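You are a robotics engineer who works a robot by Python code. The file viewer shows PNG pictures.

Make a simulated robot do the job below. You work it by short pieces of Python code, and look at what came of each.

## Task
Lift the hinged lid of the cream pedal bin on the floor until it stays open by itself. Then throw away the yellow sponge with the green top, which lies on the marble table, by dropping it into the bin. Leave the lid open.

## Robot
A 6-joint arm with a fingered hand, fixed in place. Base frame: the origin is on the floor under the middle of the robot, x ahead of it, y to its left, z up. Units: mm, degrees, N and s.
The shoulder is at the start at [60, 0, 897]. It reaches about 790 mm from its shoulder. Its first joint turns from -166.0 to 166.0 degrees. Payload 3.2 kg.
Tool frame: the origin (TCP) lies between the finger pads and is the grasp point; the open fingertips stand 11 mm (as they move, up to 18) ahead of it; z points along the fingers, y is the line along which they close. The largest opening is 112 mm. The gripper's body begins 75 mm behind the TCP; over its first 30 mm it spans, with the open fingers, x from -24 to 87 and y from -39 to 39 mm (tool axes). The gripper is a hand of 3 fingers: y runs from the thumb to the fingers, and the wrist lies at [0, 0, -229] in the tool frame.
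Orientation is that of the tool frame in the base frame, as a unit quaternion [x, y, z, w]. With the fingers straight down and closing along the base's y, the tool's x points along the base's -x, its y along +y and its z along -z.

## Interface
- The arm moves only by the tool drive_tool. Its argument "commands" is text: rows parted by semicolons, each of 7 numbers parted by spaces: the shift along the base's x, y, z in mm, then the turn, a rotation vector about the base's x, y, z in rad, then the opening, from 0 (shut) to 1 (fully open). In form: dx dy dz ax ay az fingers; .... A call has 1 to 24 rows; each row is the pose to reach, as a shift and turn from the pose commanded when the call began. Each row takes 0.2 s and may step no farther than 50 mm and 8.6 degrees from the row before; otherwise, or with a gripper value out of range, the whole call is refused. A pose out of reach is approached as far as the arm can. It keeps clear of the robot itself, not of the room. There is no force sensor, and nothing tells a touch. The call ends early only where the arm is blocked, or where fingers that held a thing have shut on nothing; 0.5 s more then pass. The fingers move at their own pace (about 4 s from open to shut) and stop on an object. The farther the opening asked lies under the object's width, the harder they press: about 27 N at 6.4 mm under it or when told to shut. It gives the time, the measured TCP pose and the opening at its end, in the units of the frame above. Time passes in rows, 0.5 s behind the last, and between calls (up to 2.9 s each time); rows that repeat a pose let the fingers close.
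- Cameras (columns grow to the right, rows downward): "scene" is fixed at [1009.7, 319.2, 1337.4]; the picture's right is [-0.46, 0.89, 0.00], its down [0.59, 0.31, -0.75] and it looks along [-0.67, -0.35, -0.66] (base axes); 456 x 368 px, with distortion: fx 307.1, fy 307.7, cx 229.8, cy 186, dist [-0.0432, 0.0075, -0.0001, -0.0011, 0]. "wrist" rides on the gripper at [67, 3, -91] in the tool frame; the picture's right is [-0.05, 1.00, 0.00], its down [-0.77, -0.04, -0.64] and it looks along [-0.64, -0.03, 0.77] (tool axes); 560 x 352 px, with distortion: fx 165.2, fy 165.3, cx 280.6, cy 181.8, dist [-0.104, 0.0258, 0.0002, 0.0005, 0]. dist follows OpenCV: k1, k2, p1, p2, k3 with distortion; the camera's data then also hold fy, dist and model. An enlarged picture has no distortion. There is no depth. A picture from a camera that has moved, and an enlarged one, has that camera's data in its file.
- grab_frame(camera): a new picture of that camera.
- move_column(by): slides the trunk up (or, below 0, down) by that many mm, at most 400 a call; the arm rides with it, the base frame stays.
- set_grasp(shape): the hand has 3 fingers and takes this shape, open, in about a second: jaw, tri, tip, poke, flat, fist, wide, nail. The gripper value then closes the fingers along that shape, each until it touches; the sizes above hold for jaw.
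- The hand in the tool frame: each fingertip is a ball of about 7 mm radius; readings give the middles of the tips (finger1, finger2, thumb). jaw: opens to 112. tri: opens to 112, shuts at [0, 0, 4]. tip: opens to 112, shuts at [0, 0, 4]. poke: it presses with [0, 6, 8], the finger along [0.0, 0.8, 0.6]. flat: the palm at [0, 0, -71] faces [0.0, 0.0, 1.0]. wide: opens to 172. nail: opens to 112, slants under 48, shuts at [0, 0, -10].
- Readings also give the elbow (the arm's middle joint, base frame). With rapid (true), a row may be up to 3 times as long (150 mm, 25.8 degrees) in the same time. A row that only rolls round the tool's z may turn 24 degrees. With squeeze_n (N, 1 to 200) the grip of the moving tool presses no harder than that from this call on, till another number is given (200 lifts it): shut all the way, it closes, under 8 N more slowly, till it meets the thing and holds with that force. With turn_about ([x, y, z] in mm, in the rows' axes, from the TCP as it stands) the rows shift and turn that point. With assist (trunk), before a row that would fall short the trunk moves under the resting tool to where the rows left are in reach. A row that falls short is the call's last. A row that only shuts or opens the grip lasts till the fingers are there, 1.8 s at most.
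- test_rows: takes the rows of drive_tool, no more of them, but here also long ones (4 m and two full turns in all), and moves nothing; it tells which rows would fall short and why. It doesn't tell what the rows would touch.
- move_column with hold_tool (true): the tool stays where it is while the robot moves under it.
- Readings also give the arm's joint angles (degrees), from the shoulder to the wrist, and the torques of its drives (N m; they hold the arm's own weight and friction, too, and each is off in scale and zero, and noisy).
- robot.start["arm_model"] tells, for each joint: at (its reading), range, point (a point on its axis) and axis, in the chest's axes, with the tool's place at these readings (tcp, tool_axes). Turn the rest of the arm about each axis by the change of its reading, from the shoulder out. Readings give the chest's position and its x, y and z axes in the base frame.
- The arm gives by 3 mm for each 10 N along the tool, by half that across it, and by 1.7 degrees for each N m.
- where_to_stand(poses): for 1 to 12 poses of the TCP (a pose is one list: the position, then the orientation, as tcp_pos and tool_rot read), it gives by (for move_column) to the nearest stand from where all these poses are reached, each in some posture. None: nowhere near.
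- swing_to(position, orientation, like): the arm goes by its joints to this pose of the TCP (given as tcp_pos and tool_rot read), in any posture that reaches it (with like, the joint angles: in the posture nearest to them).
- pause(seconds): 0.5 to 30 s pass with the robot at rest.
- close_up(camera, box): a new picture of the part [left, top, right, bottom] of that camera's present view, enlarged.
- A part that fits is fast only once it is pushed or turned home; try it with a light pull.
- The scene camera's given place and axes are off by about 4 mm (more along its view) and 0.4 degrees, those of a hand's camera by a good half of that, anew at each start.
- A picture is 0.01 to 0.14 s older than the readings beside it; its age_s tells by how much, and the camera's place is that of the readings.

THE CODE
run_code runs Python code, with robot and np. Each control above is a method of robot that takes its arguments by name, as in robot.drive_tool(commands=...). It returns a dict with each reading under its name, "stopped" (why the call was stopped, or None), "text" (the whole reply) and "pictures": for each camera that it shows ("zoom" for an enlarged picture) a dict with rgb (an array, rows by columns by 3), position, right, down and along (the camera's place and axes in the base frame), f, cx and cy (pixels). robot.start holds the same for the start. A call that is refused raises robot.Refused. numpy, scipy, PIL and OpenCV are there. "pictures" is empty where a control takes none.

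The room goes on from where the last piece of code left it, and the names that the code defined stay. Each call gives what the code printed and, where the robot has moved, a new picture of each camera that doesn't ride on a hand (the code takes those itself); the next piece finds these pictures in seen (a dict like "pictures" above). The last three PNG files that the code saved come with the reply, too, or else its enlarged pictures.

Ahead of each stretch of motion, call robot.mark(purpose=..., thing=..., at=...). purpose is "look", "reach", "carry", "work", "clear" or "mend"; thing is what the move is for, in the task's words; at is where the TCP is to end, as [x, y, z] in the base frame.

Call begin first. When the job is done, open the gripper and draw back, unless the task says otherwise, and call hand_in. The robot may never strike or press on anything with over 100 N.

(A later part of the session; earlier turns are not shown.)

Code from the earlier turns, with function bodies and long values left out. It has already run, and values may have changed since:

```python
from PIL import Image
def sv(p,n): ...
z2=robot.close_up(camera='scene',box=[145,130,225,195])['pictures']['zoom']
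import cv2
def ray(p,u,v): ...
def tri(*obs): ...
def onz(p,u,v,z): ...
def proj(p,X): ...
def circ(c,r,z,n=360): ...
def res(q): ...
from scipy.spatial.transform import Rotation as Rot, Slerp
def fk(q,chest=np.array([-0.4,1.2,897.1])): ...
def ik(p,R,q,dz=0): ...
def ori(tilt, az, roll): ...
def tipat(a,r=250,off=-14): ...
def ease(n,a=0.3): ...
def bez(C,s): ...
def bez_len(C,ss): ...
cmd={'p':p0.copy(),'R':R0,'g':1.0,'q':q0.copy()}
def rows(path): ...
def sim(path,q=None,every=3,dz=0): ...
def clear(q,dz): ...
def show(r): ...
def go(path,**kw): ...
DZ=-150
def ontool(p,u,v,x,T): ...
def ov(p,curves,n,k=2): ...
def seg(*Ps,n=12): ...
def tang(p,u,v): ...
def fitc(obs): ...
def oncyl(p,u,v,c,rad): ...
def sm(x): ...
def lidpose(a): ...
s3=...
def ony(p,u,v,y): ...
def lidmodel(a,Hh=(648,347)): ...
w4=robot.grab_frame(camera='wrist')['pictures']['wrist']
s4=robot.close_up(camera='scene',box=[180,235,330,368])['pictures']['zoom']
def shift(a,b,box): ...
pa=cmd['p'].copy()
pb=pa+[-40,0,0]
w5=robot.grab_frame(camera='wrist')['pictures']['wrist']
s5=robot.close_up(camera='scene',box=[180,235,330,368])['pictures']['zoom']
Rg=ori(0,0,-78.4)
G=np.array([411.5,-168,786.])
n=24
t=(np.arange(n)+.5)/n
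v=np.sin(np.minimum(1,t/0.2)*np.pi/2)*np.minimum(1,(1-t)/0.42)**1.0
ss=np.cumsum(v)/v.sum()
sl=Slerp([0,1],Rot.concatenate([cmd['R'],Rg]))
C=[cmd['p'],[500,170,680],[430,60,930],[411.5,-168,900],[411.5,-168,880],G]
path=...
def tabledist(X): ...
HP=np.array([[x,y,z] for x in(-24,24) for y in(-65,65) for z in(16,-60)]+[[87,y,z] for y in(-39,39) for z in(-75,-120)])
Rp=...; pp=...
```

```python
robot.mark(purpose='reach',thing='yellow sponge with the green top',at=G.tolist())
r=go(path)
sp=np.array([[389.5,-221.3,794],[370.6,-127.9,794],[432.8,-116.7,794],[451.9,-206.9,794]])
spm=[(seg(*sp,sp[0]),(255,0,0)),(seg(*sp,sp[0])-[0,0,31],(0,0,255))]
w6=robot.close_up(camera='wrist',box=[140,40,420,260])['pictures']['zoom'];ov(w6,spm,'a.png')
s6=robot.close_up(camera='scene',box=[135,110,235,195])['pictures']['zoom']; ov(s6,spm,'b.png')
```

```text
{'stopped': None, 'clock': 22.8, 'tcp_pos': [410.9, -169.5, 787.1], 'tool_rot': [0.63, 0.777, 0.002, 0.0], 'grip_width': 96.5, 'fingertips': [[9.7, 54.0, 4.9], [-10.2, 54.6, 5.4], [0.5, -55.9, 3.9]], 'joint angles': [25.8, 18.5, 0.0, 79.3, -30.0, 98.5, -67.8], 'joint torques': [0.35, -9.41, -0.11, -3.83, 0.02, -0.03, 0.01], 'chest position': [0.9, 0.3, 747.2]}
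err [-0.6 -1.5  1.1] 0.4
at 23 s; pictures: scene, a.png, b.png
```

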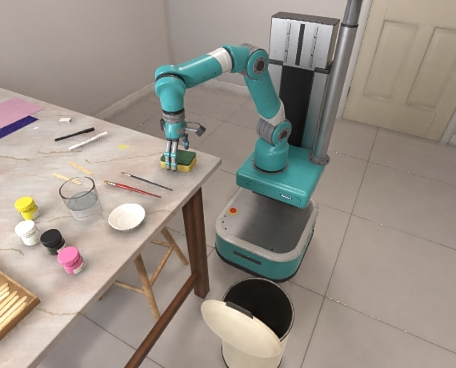

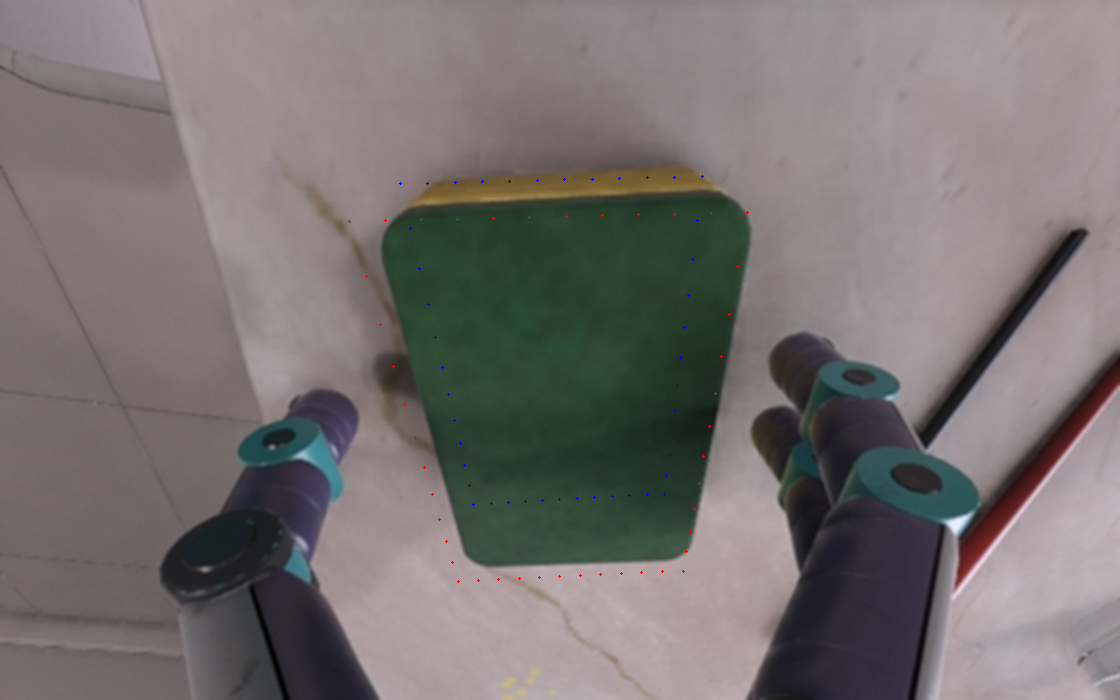

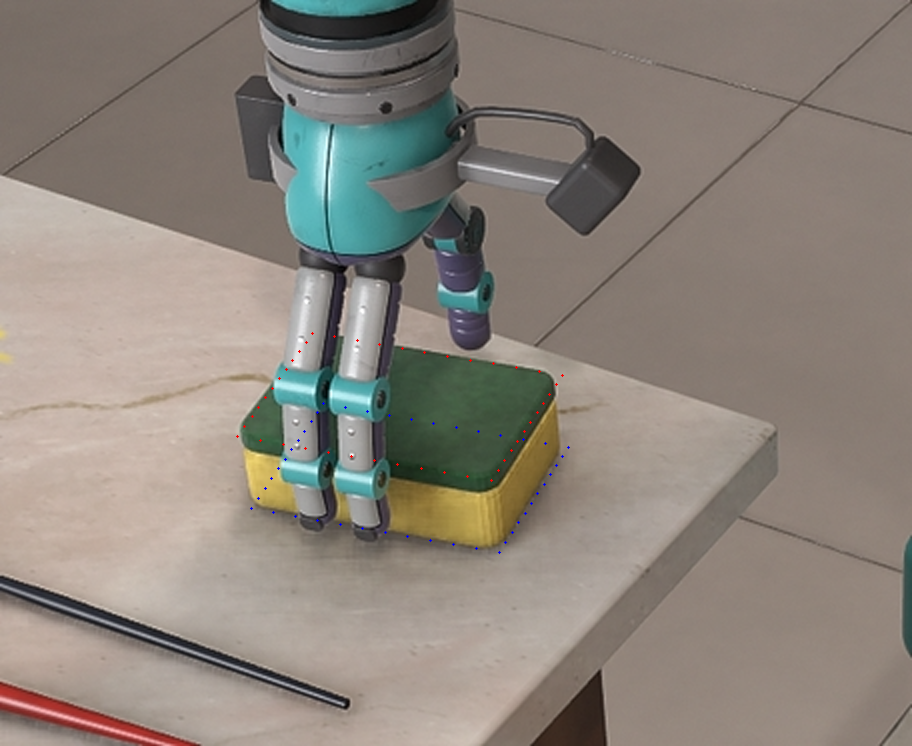

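```python
G2=G+[1.5,1.5,-4]
robot.mark(purpose='reach',thing='yellow sponge with the green top',at=G2.tolist())
r=go([(G2,Rg,0.78),(G2,Rg,0)],squeeze_n=10)
w7=robot.close_up(camera='wrist',box=[140,40,420,260])['pictures']['zoom'];ov(w7,[],'a.png',1)
s7=robot.close_up(camera='scene',box=[135,110,235,195])['pictures']['zoom']; ov(s7,[],'b.png',1)
print(r['text'])
```

```text
{'stopped': None, 'clock': 28.5, 'tcp_pos': [413.1, -166.4, 782.8], 'tool_rot': [0.631, 0.776, 0.002, 0.001], 'grip_width': 34.0, 'fingertips': [[10.0, 9.1, 3.6], [-10.2, 8.3, 4.0], [-0.7, -39.8, 3.0]], 'joint angles': [25.4, 18.5, 0.0, 80.1, -29.5, 97.4, -66.9], 'joint torques': [-0.22, -9.32, -0.17, -4.05, 0.02, 0.04, -0.05], 'chest position': [0.8, 0.3, 747.2]}
err [0.1 0.1 0.8] 0.31
clock: 28.5
tcp_pos: [413.1, -166.4, 782.8]
tool_rot: [0.631, 0.776, 0.002, 0.001]
grip_width: 34.0
shape: jaw
fingertips: [[10.0, 9.1, 3.6], [-10.2, 8.3, 4.0], [-0.7, -39.8, 3.0]]
joint angles: [25.4, 18.5, 0.0, 80.1, -29.5, 97.4, -66.9]
joint torques: [-0.22, -9.32, -0.17, -4.05, 0.02, 0.04, -0.05]
elbow: [175.6, -53.8, 1019.2]
joints allow a turn about the tool's z of: [240.0, -100.0]
trunk travel left (down, up): [-230.0, 360.0]
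chest position: [0.8, 0.3, 747.2]
chest axes: [[1.0, 0.0, 0.0001], [0.0, 1.0, 0.0], [-0.0001, 0.0, 1.0]]
at 29 s; pictures: scene, a.png, b.png
```

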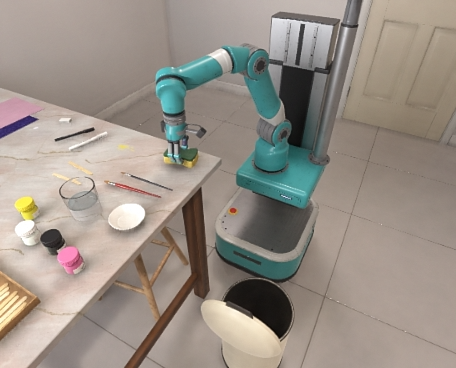

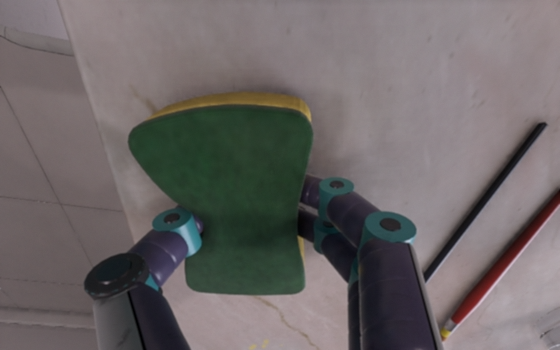

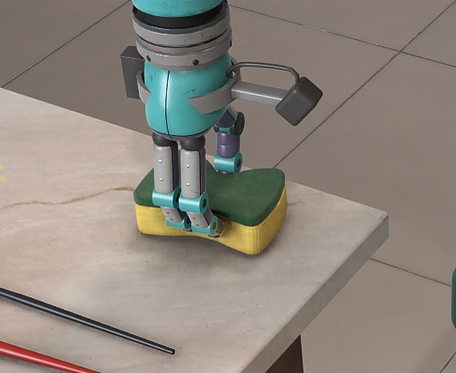

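```python
D=np.array([525,170,345.])
robot.mark(purpose='carry',thing='yellow sponge with the green top',at=D.tolist())
L=np.array([416,-150,836.])
path=[(p,Rg,0) for p in bez_len([cmd['p'],cmd['p']+[0,0,36],L],ease(5,0.5))]
r=go(path)
w8=robot.close_up(camera='wrist',box=[140,40,420,260])['pictures']['zoom'];ov(w8,[],'a.png',1)
s8=robot.close_up(camera='scene',box=[135,100,235,185])['pictures']['zoom']; ov(s8,[],'b.png',1)
C=[L,[428,-70,895],[470,140,880],[505,170,640],D]
path=[(p,Rg,0) for p in bez_len(C,ease(24,0.3))]
sim(path,dz=DZ)
SP=np.array([[x,y,z] for x in(-55,55) for y in(-60,25) for z in(24,-15)])
print([round(tabledist(R.apply(SP)+p)) for p,R,g in path],max(np.linalg.norm(np.diff([p for p,_,_ in path],axis=0),axis=1)))
print(robot.test_rows(commands=rows(path))['text'])
```

```text
{'stopped': None, 'clock': 30.0, 'tcp_pos': [416.2, -149.4, 836.7], 'tool_rot': [0.63, 0.776, 0.002, 0.003], 'grip_width': 25.7, 'fingertips': [[10.4, 5.7, 3.9], [-10.2, 4.8, 5.0], [0.1, -35.6, 2.8]], 'joint angles': [22.9, 18.4, 0.0, 68.5, -37.2, 113.5, -72.2], 'joint torques': [-0.64, -8.83, -0.02, -4.01, -0.05, 0.04, 0.04], 'chest position': [0.9, 0.3, 747.2]}
err [0.2 0.6 0.7] 0.49
  2 [ 421. -118.  853.] [ 18.  18.   0.  65. -40. 119. -70.] 0.0 elb [ 179.  -38. 1017.] wr [ 421. -118. 1081.]
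  5 [440. -26. 857.] [  4.  19.   0.  64. -41. 121. -57.] 0.0 elb [ 186.   -8. 1016.] wr [ 440.  -26. 1085.]
  8 [465.  69. 799.] [-10.  23.   0.  69. -34. 106. -36.] 0.0 elb [ 206.   26. 1005.] wr [ 465.   69. 1028.]
  11 [486. 126. 701.] [-16.  32.   0.  76. -25.  85. -20.] 0.0 elb [238.  53. 980.] wr [486. 126. 930.]
  14 [502. 155. 590.] [-19.  45.   0.  79. -18.  67. -11.] 0.0 elb [278.  77. 934.] wr [502. 155. 819.]
  17 [515. 167. 476.] [-20.  60.   0.  74. -14.  53.  -6.] 0.0 elb [317.  95. 864.] wr [515. 167. 705.]
  20 [522. 170. 382.] [-20.  76.   0.  63. -13.  48.  -4.] 0.0 elb [337. 102. 785.] wr [522. 170. 610.]
  23 [525. 170. 345.] [-20.  83.   0.  56. -13.  48.  -4.] 0.0 elb [339. 103. 748.] wr [525. 170. 574.]
  maxstep [5.4 5.6 0.  4.1 3.2 7.1 7.4] min [-20.  18.   0.  56. -42.  48. -72.] max [ 22.  83.   0.  79. -12. 122.  -4.]
[51, 58, 66, 72, 74, 70, 58, 56, 70, 92, 111, 126, 139, 155, 176, 202, 230, 260, 289, 316, 339, 357, 368, 371] 38.65274323631157
every row is in reach
fingertips at the last pose, as now bent (base frame): [[528.0, 181.0, 342.0], [531.0, 161.0, 341.0], [489.0, 163.0, 343.0]]
at 30 s; pictures: scene, a.png, b.png
```

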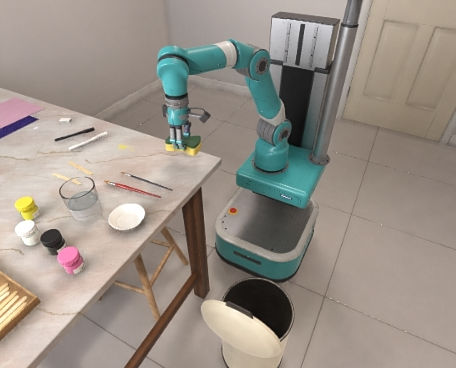

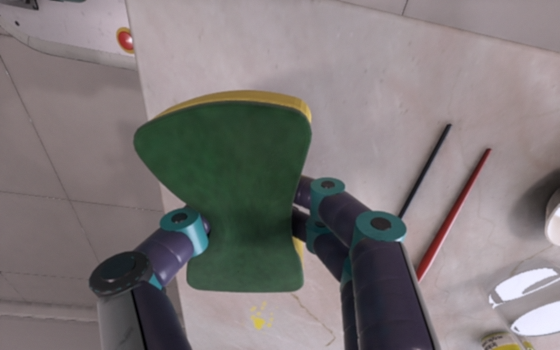

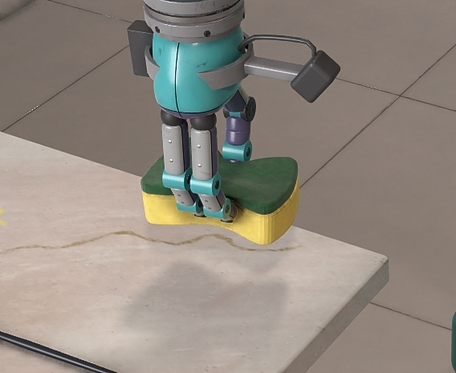

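```python
robot.mark(purpose='carry',thing='yellow sponge with the green top',at=D.tolist())
r=go(path)
w9=robot.grab_frame(camera='wrist')['pictures']['wrist'];ov(w9,[],'a.png',1)
s9=robot.close_up(camera='scene',box=[180,235,330,368])['pictures']['zoom']; ov(s9,lidmodel(94),'b.png')
```

```text
{'stopped': None, 'clock': 35.2, 'tcp_pos': [523.2, 170.1, 346.4], 'tool_rot': [0.633, 0.774, -0.001, -0.001], 'grip_width': 25.2, 'fingertips': [[9.8, 4.5, 4.9], [-10.0, 3.2, 5.7], [0.1, -35.6, 2.8]], 'joint angles': [-20.0, 82.8, 0.0, 56.4, -12.2, 47.5, -3.9], 'joint torques': [0.08, -15.43, -0.02, -2.92, 0.06, -0.01, 0.03], 'chest position': [0.9, 0.4, 747.2]}
err [-1.8  0.1  1.4] 0.22
at 35 s; pictures: scene, a.png, b.png
```

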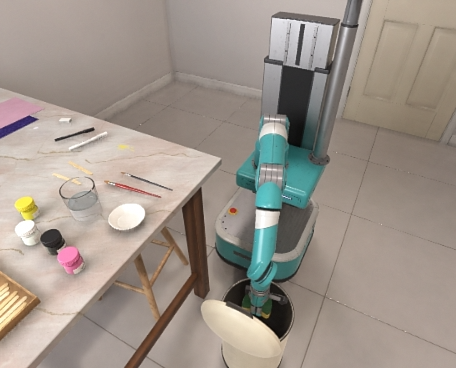

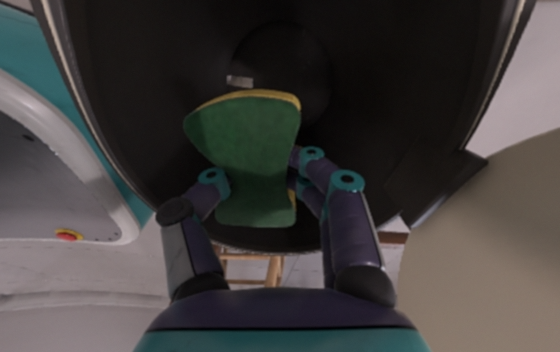

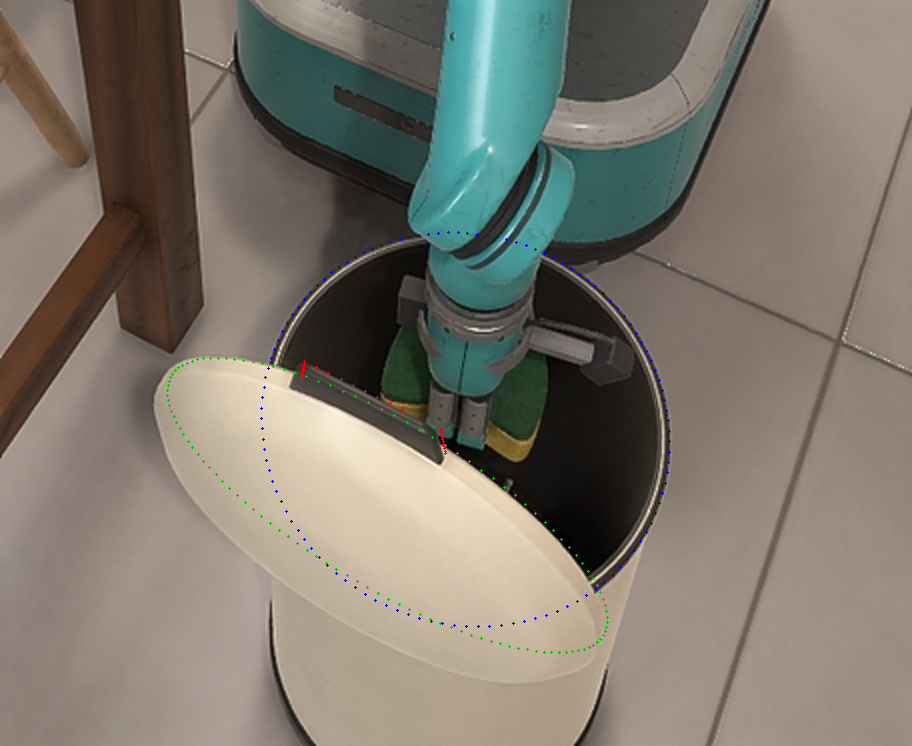

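```python
robot.mark(purpose='clear',thing='yellow sponge with the green top',at=D.tolist())
r=go([(D,Rg,0.9)])
w10=robot.grab_frame(camera='wrist')['pictures']['wrist'];ov(w10,[],'a.png',2)
```

```text
{'stopped': None, 'clock': 36.5, 'tcp_pos': [523.3, 170.1, 346.8], 'tool_rot': [0.633, 0.774, 0.0, -0.001], 'grip_width': 100.1, 'fingertips': [[9.8, 56.6, 3.9], [-9.9, 57.1, 3.6], [-0.5, -58.6, 3.1]], 'joint angles': [-20.0, 82.7, 0.0, 56.6, -12.2, 47.3, -3.9], 'joint torques': [-0.25, -15.15, -0.04, -3.03, -0.03, 0.01, -0.01], 'chest position': [0.9, 0.4, 747.2]}
err [-1.7  0.1  1.8] 0.19
at 37 s; pictures: scene, a.png
```

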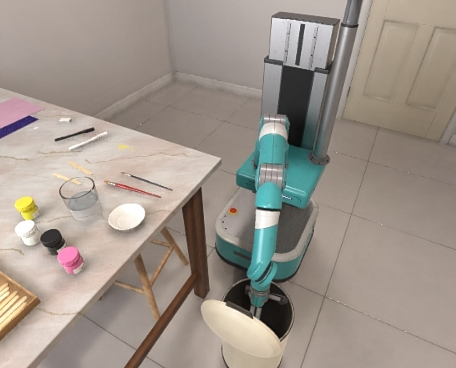

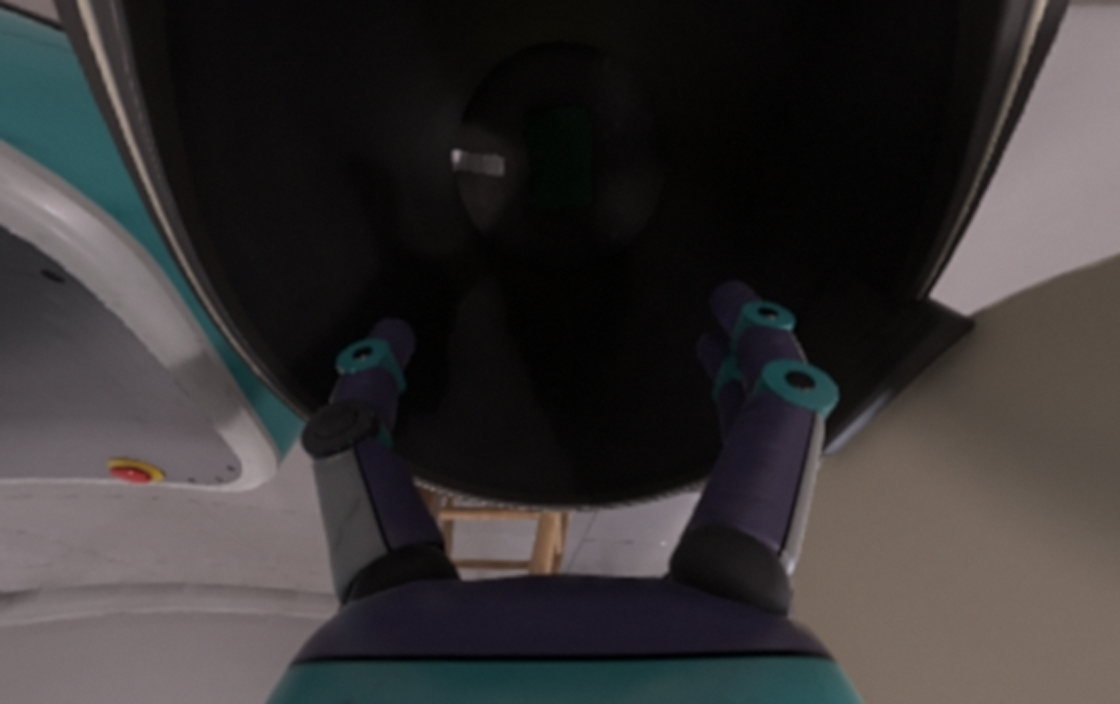

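```python
E=np.array([430,160,660.])
path=[(p,Rg,0.9) for p in bez_len([D,[515,170,470],E],ease(12,0.4))]
t=robot.test_rows(commands=rows(path))['text'];print(t)
if t.startswith('every row is in reach'):
    robot.mark(purpose='clear',thing='cream pedal bin',at=E.tolist())
    r=go(path)
    wf=robot.grab_frame(camera='wrist')['pictures']['wrist'];u=proj(wf,[524,169,250])[0]
    w11=robot.close_up(camera='wrist',box=[int(u[0]-85),max(0,int(u[1]-65)),int(u[0]+115),int(u[1]+65)])['pictures']['zoom']
    Image.fromarray((255*(w11['rgb']/255.)**0.55).astype(np.uint8)).save('a.png')
    s11=robot.close_up(camera='scene',box=[180,235,330,368])['pictures']['zoom']; ov(s11,[],'b.png',1)
    print('rim',shift(s3,s11,(312,160,340,225)),'lid',shift(s5,s11,(70,170,130,230)))
    sv(robot.close_up(camera='scene',box=[0,80,240,300])['pictures']['zoom'],'c.png')
```

```text
every row is in reach
fingertips at the last pose, as now bent (base frame): [[483.0, 181.0, 657.0], [487.0, 161.0, 657.0], [372.0, 148.0, 658.0]]
{'stopped': None, 'clock': 39.4, 'tcp_pos': [428.2, 162.6, 662.5], 'tool_rot': [0.634, 0.773, 0.001, -0.001], 'grip_width': 100.2, 'fingertips': [[10.4, 57.3, 3.4], [-9.9, 57.1, 3.6], [-0.5, -58.6, 3.1]], 'joint angles': [-23.6, 26.2, 0.0, 95.1, -18.8, 68.9, -6.7], 'joint torques': [0.08, -10.11, 0.0, -3.98, -0.03, 0.07, -0.07], 'chest position': [0.9, 0.4, 747.2]}
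err [-1.8  2.6  2.5] 0.36
rim [-0.21  0.18] lid [-0.02  0.  ]
at 39 s; pictures: scene, a.png, b.png, c.png
```

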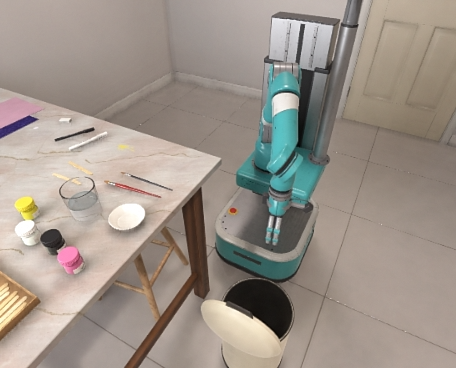

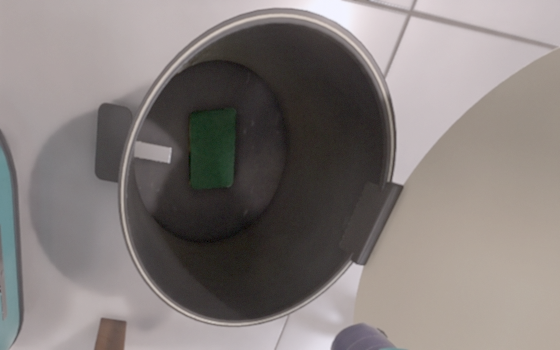

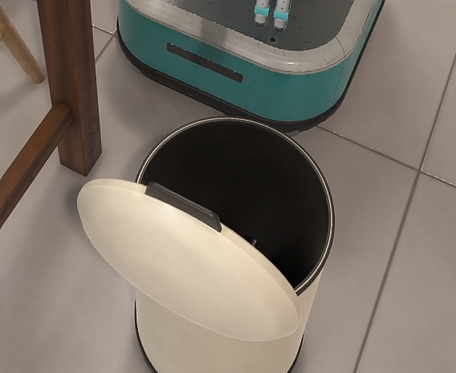

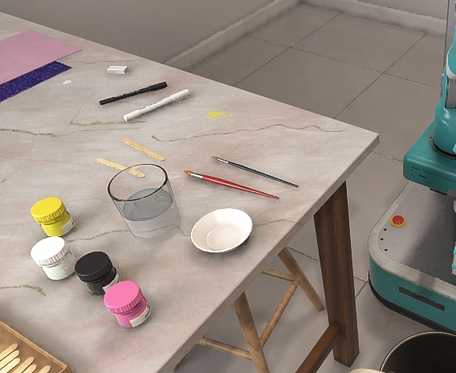

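Request:
hand_in()

```text
Handed in.
```

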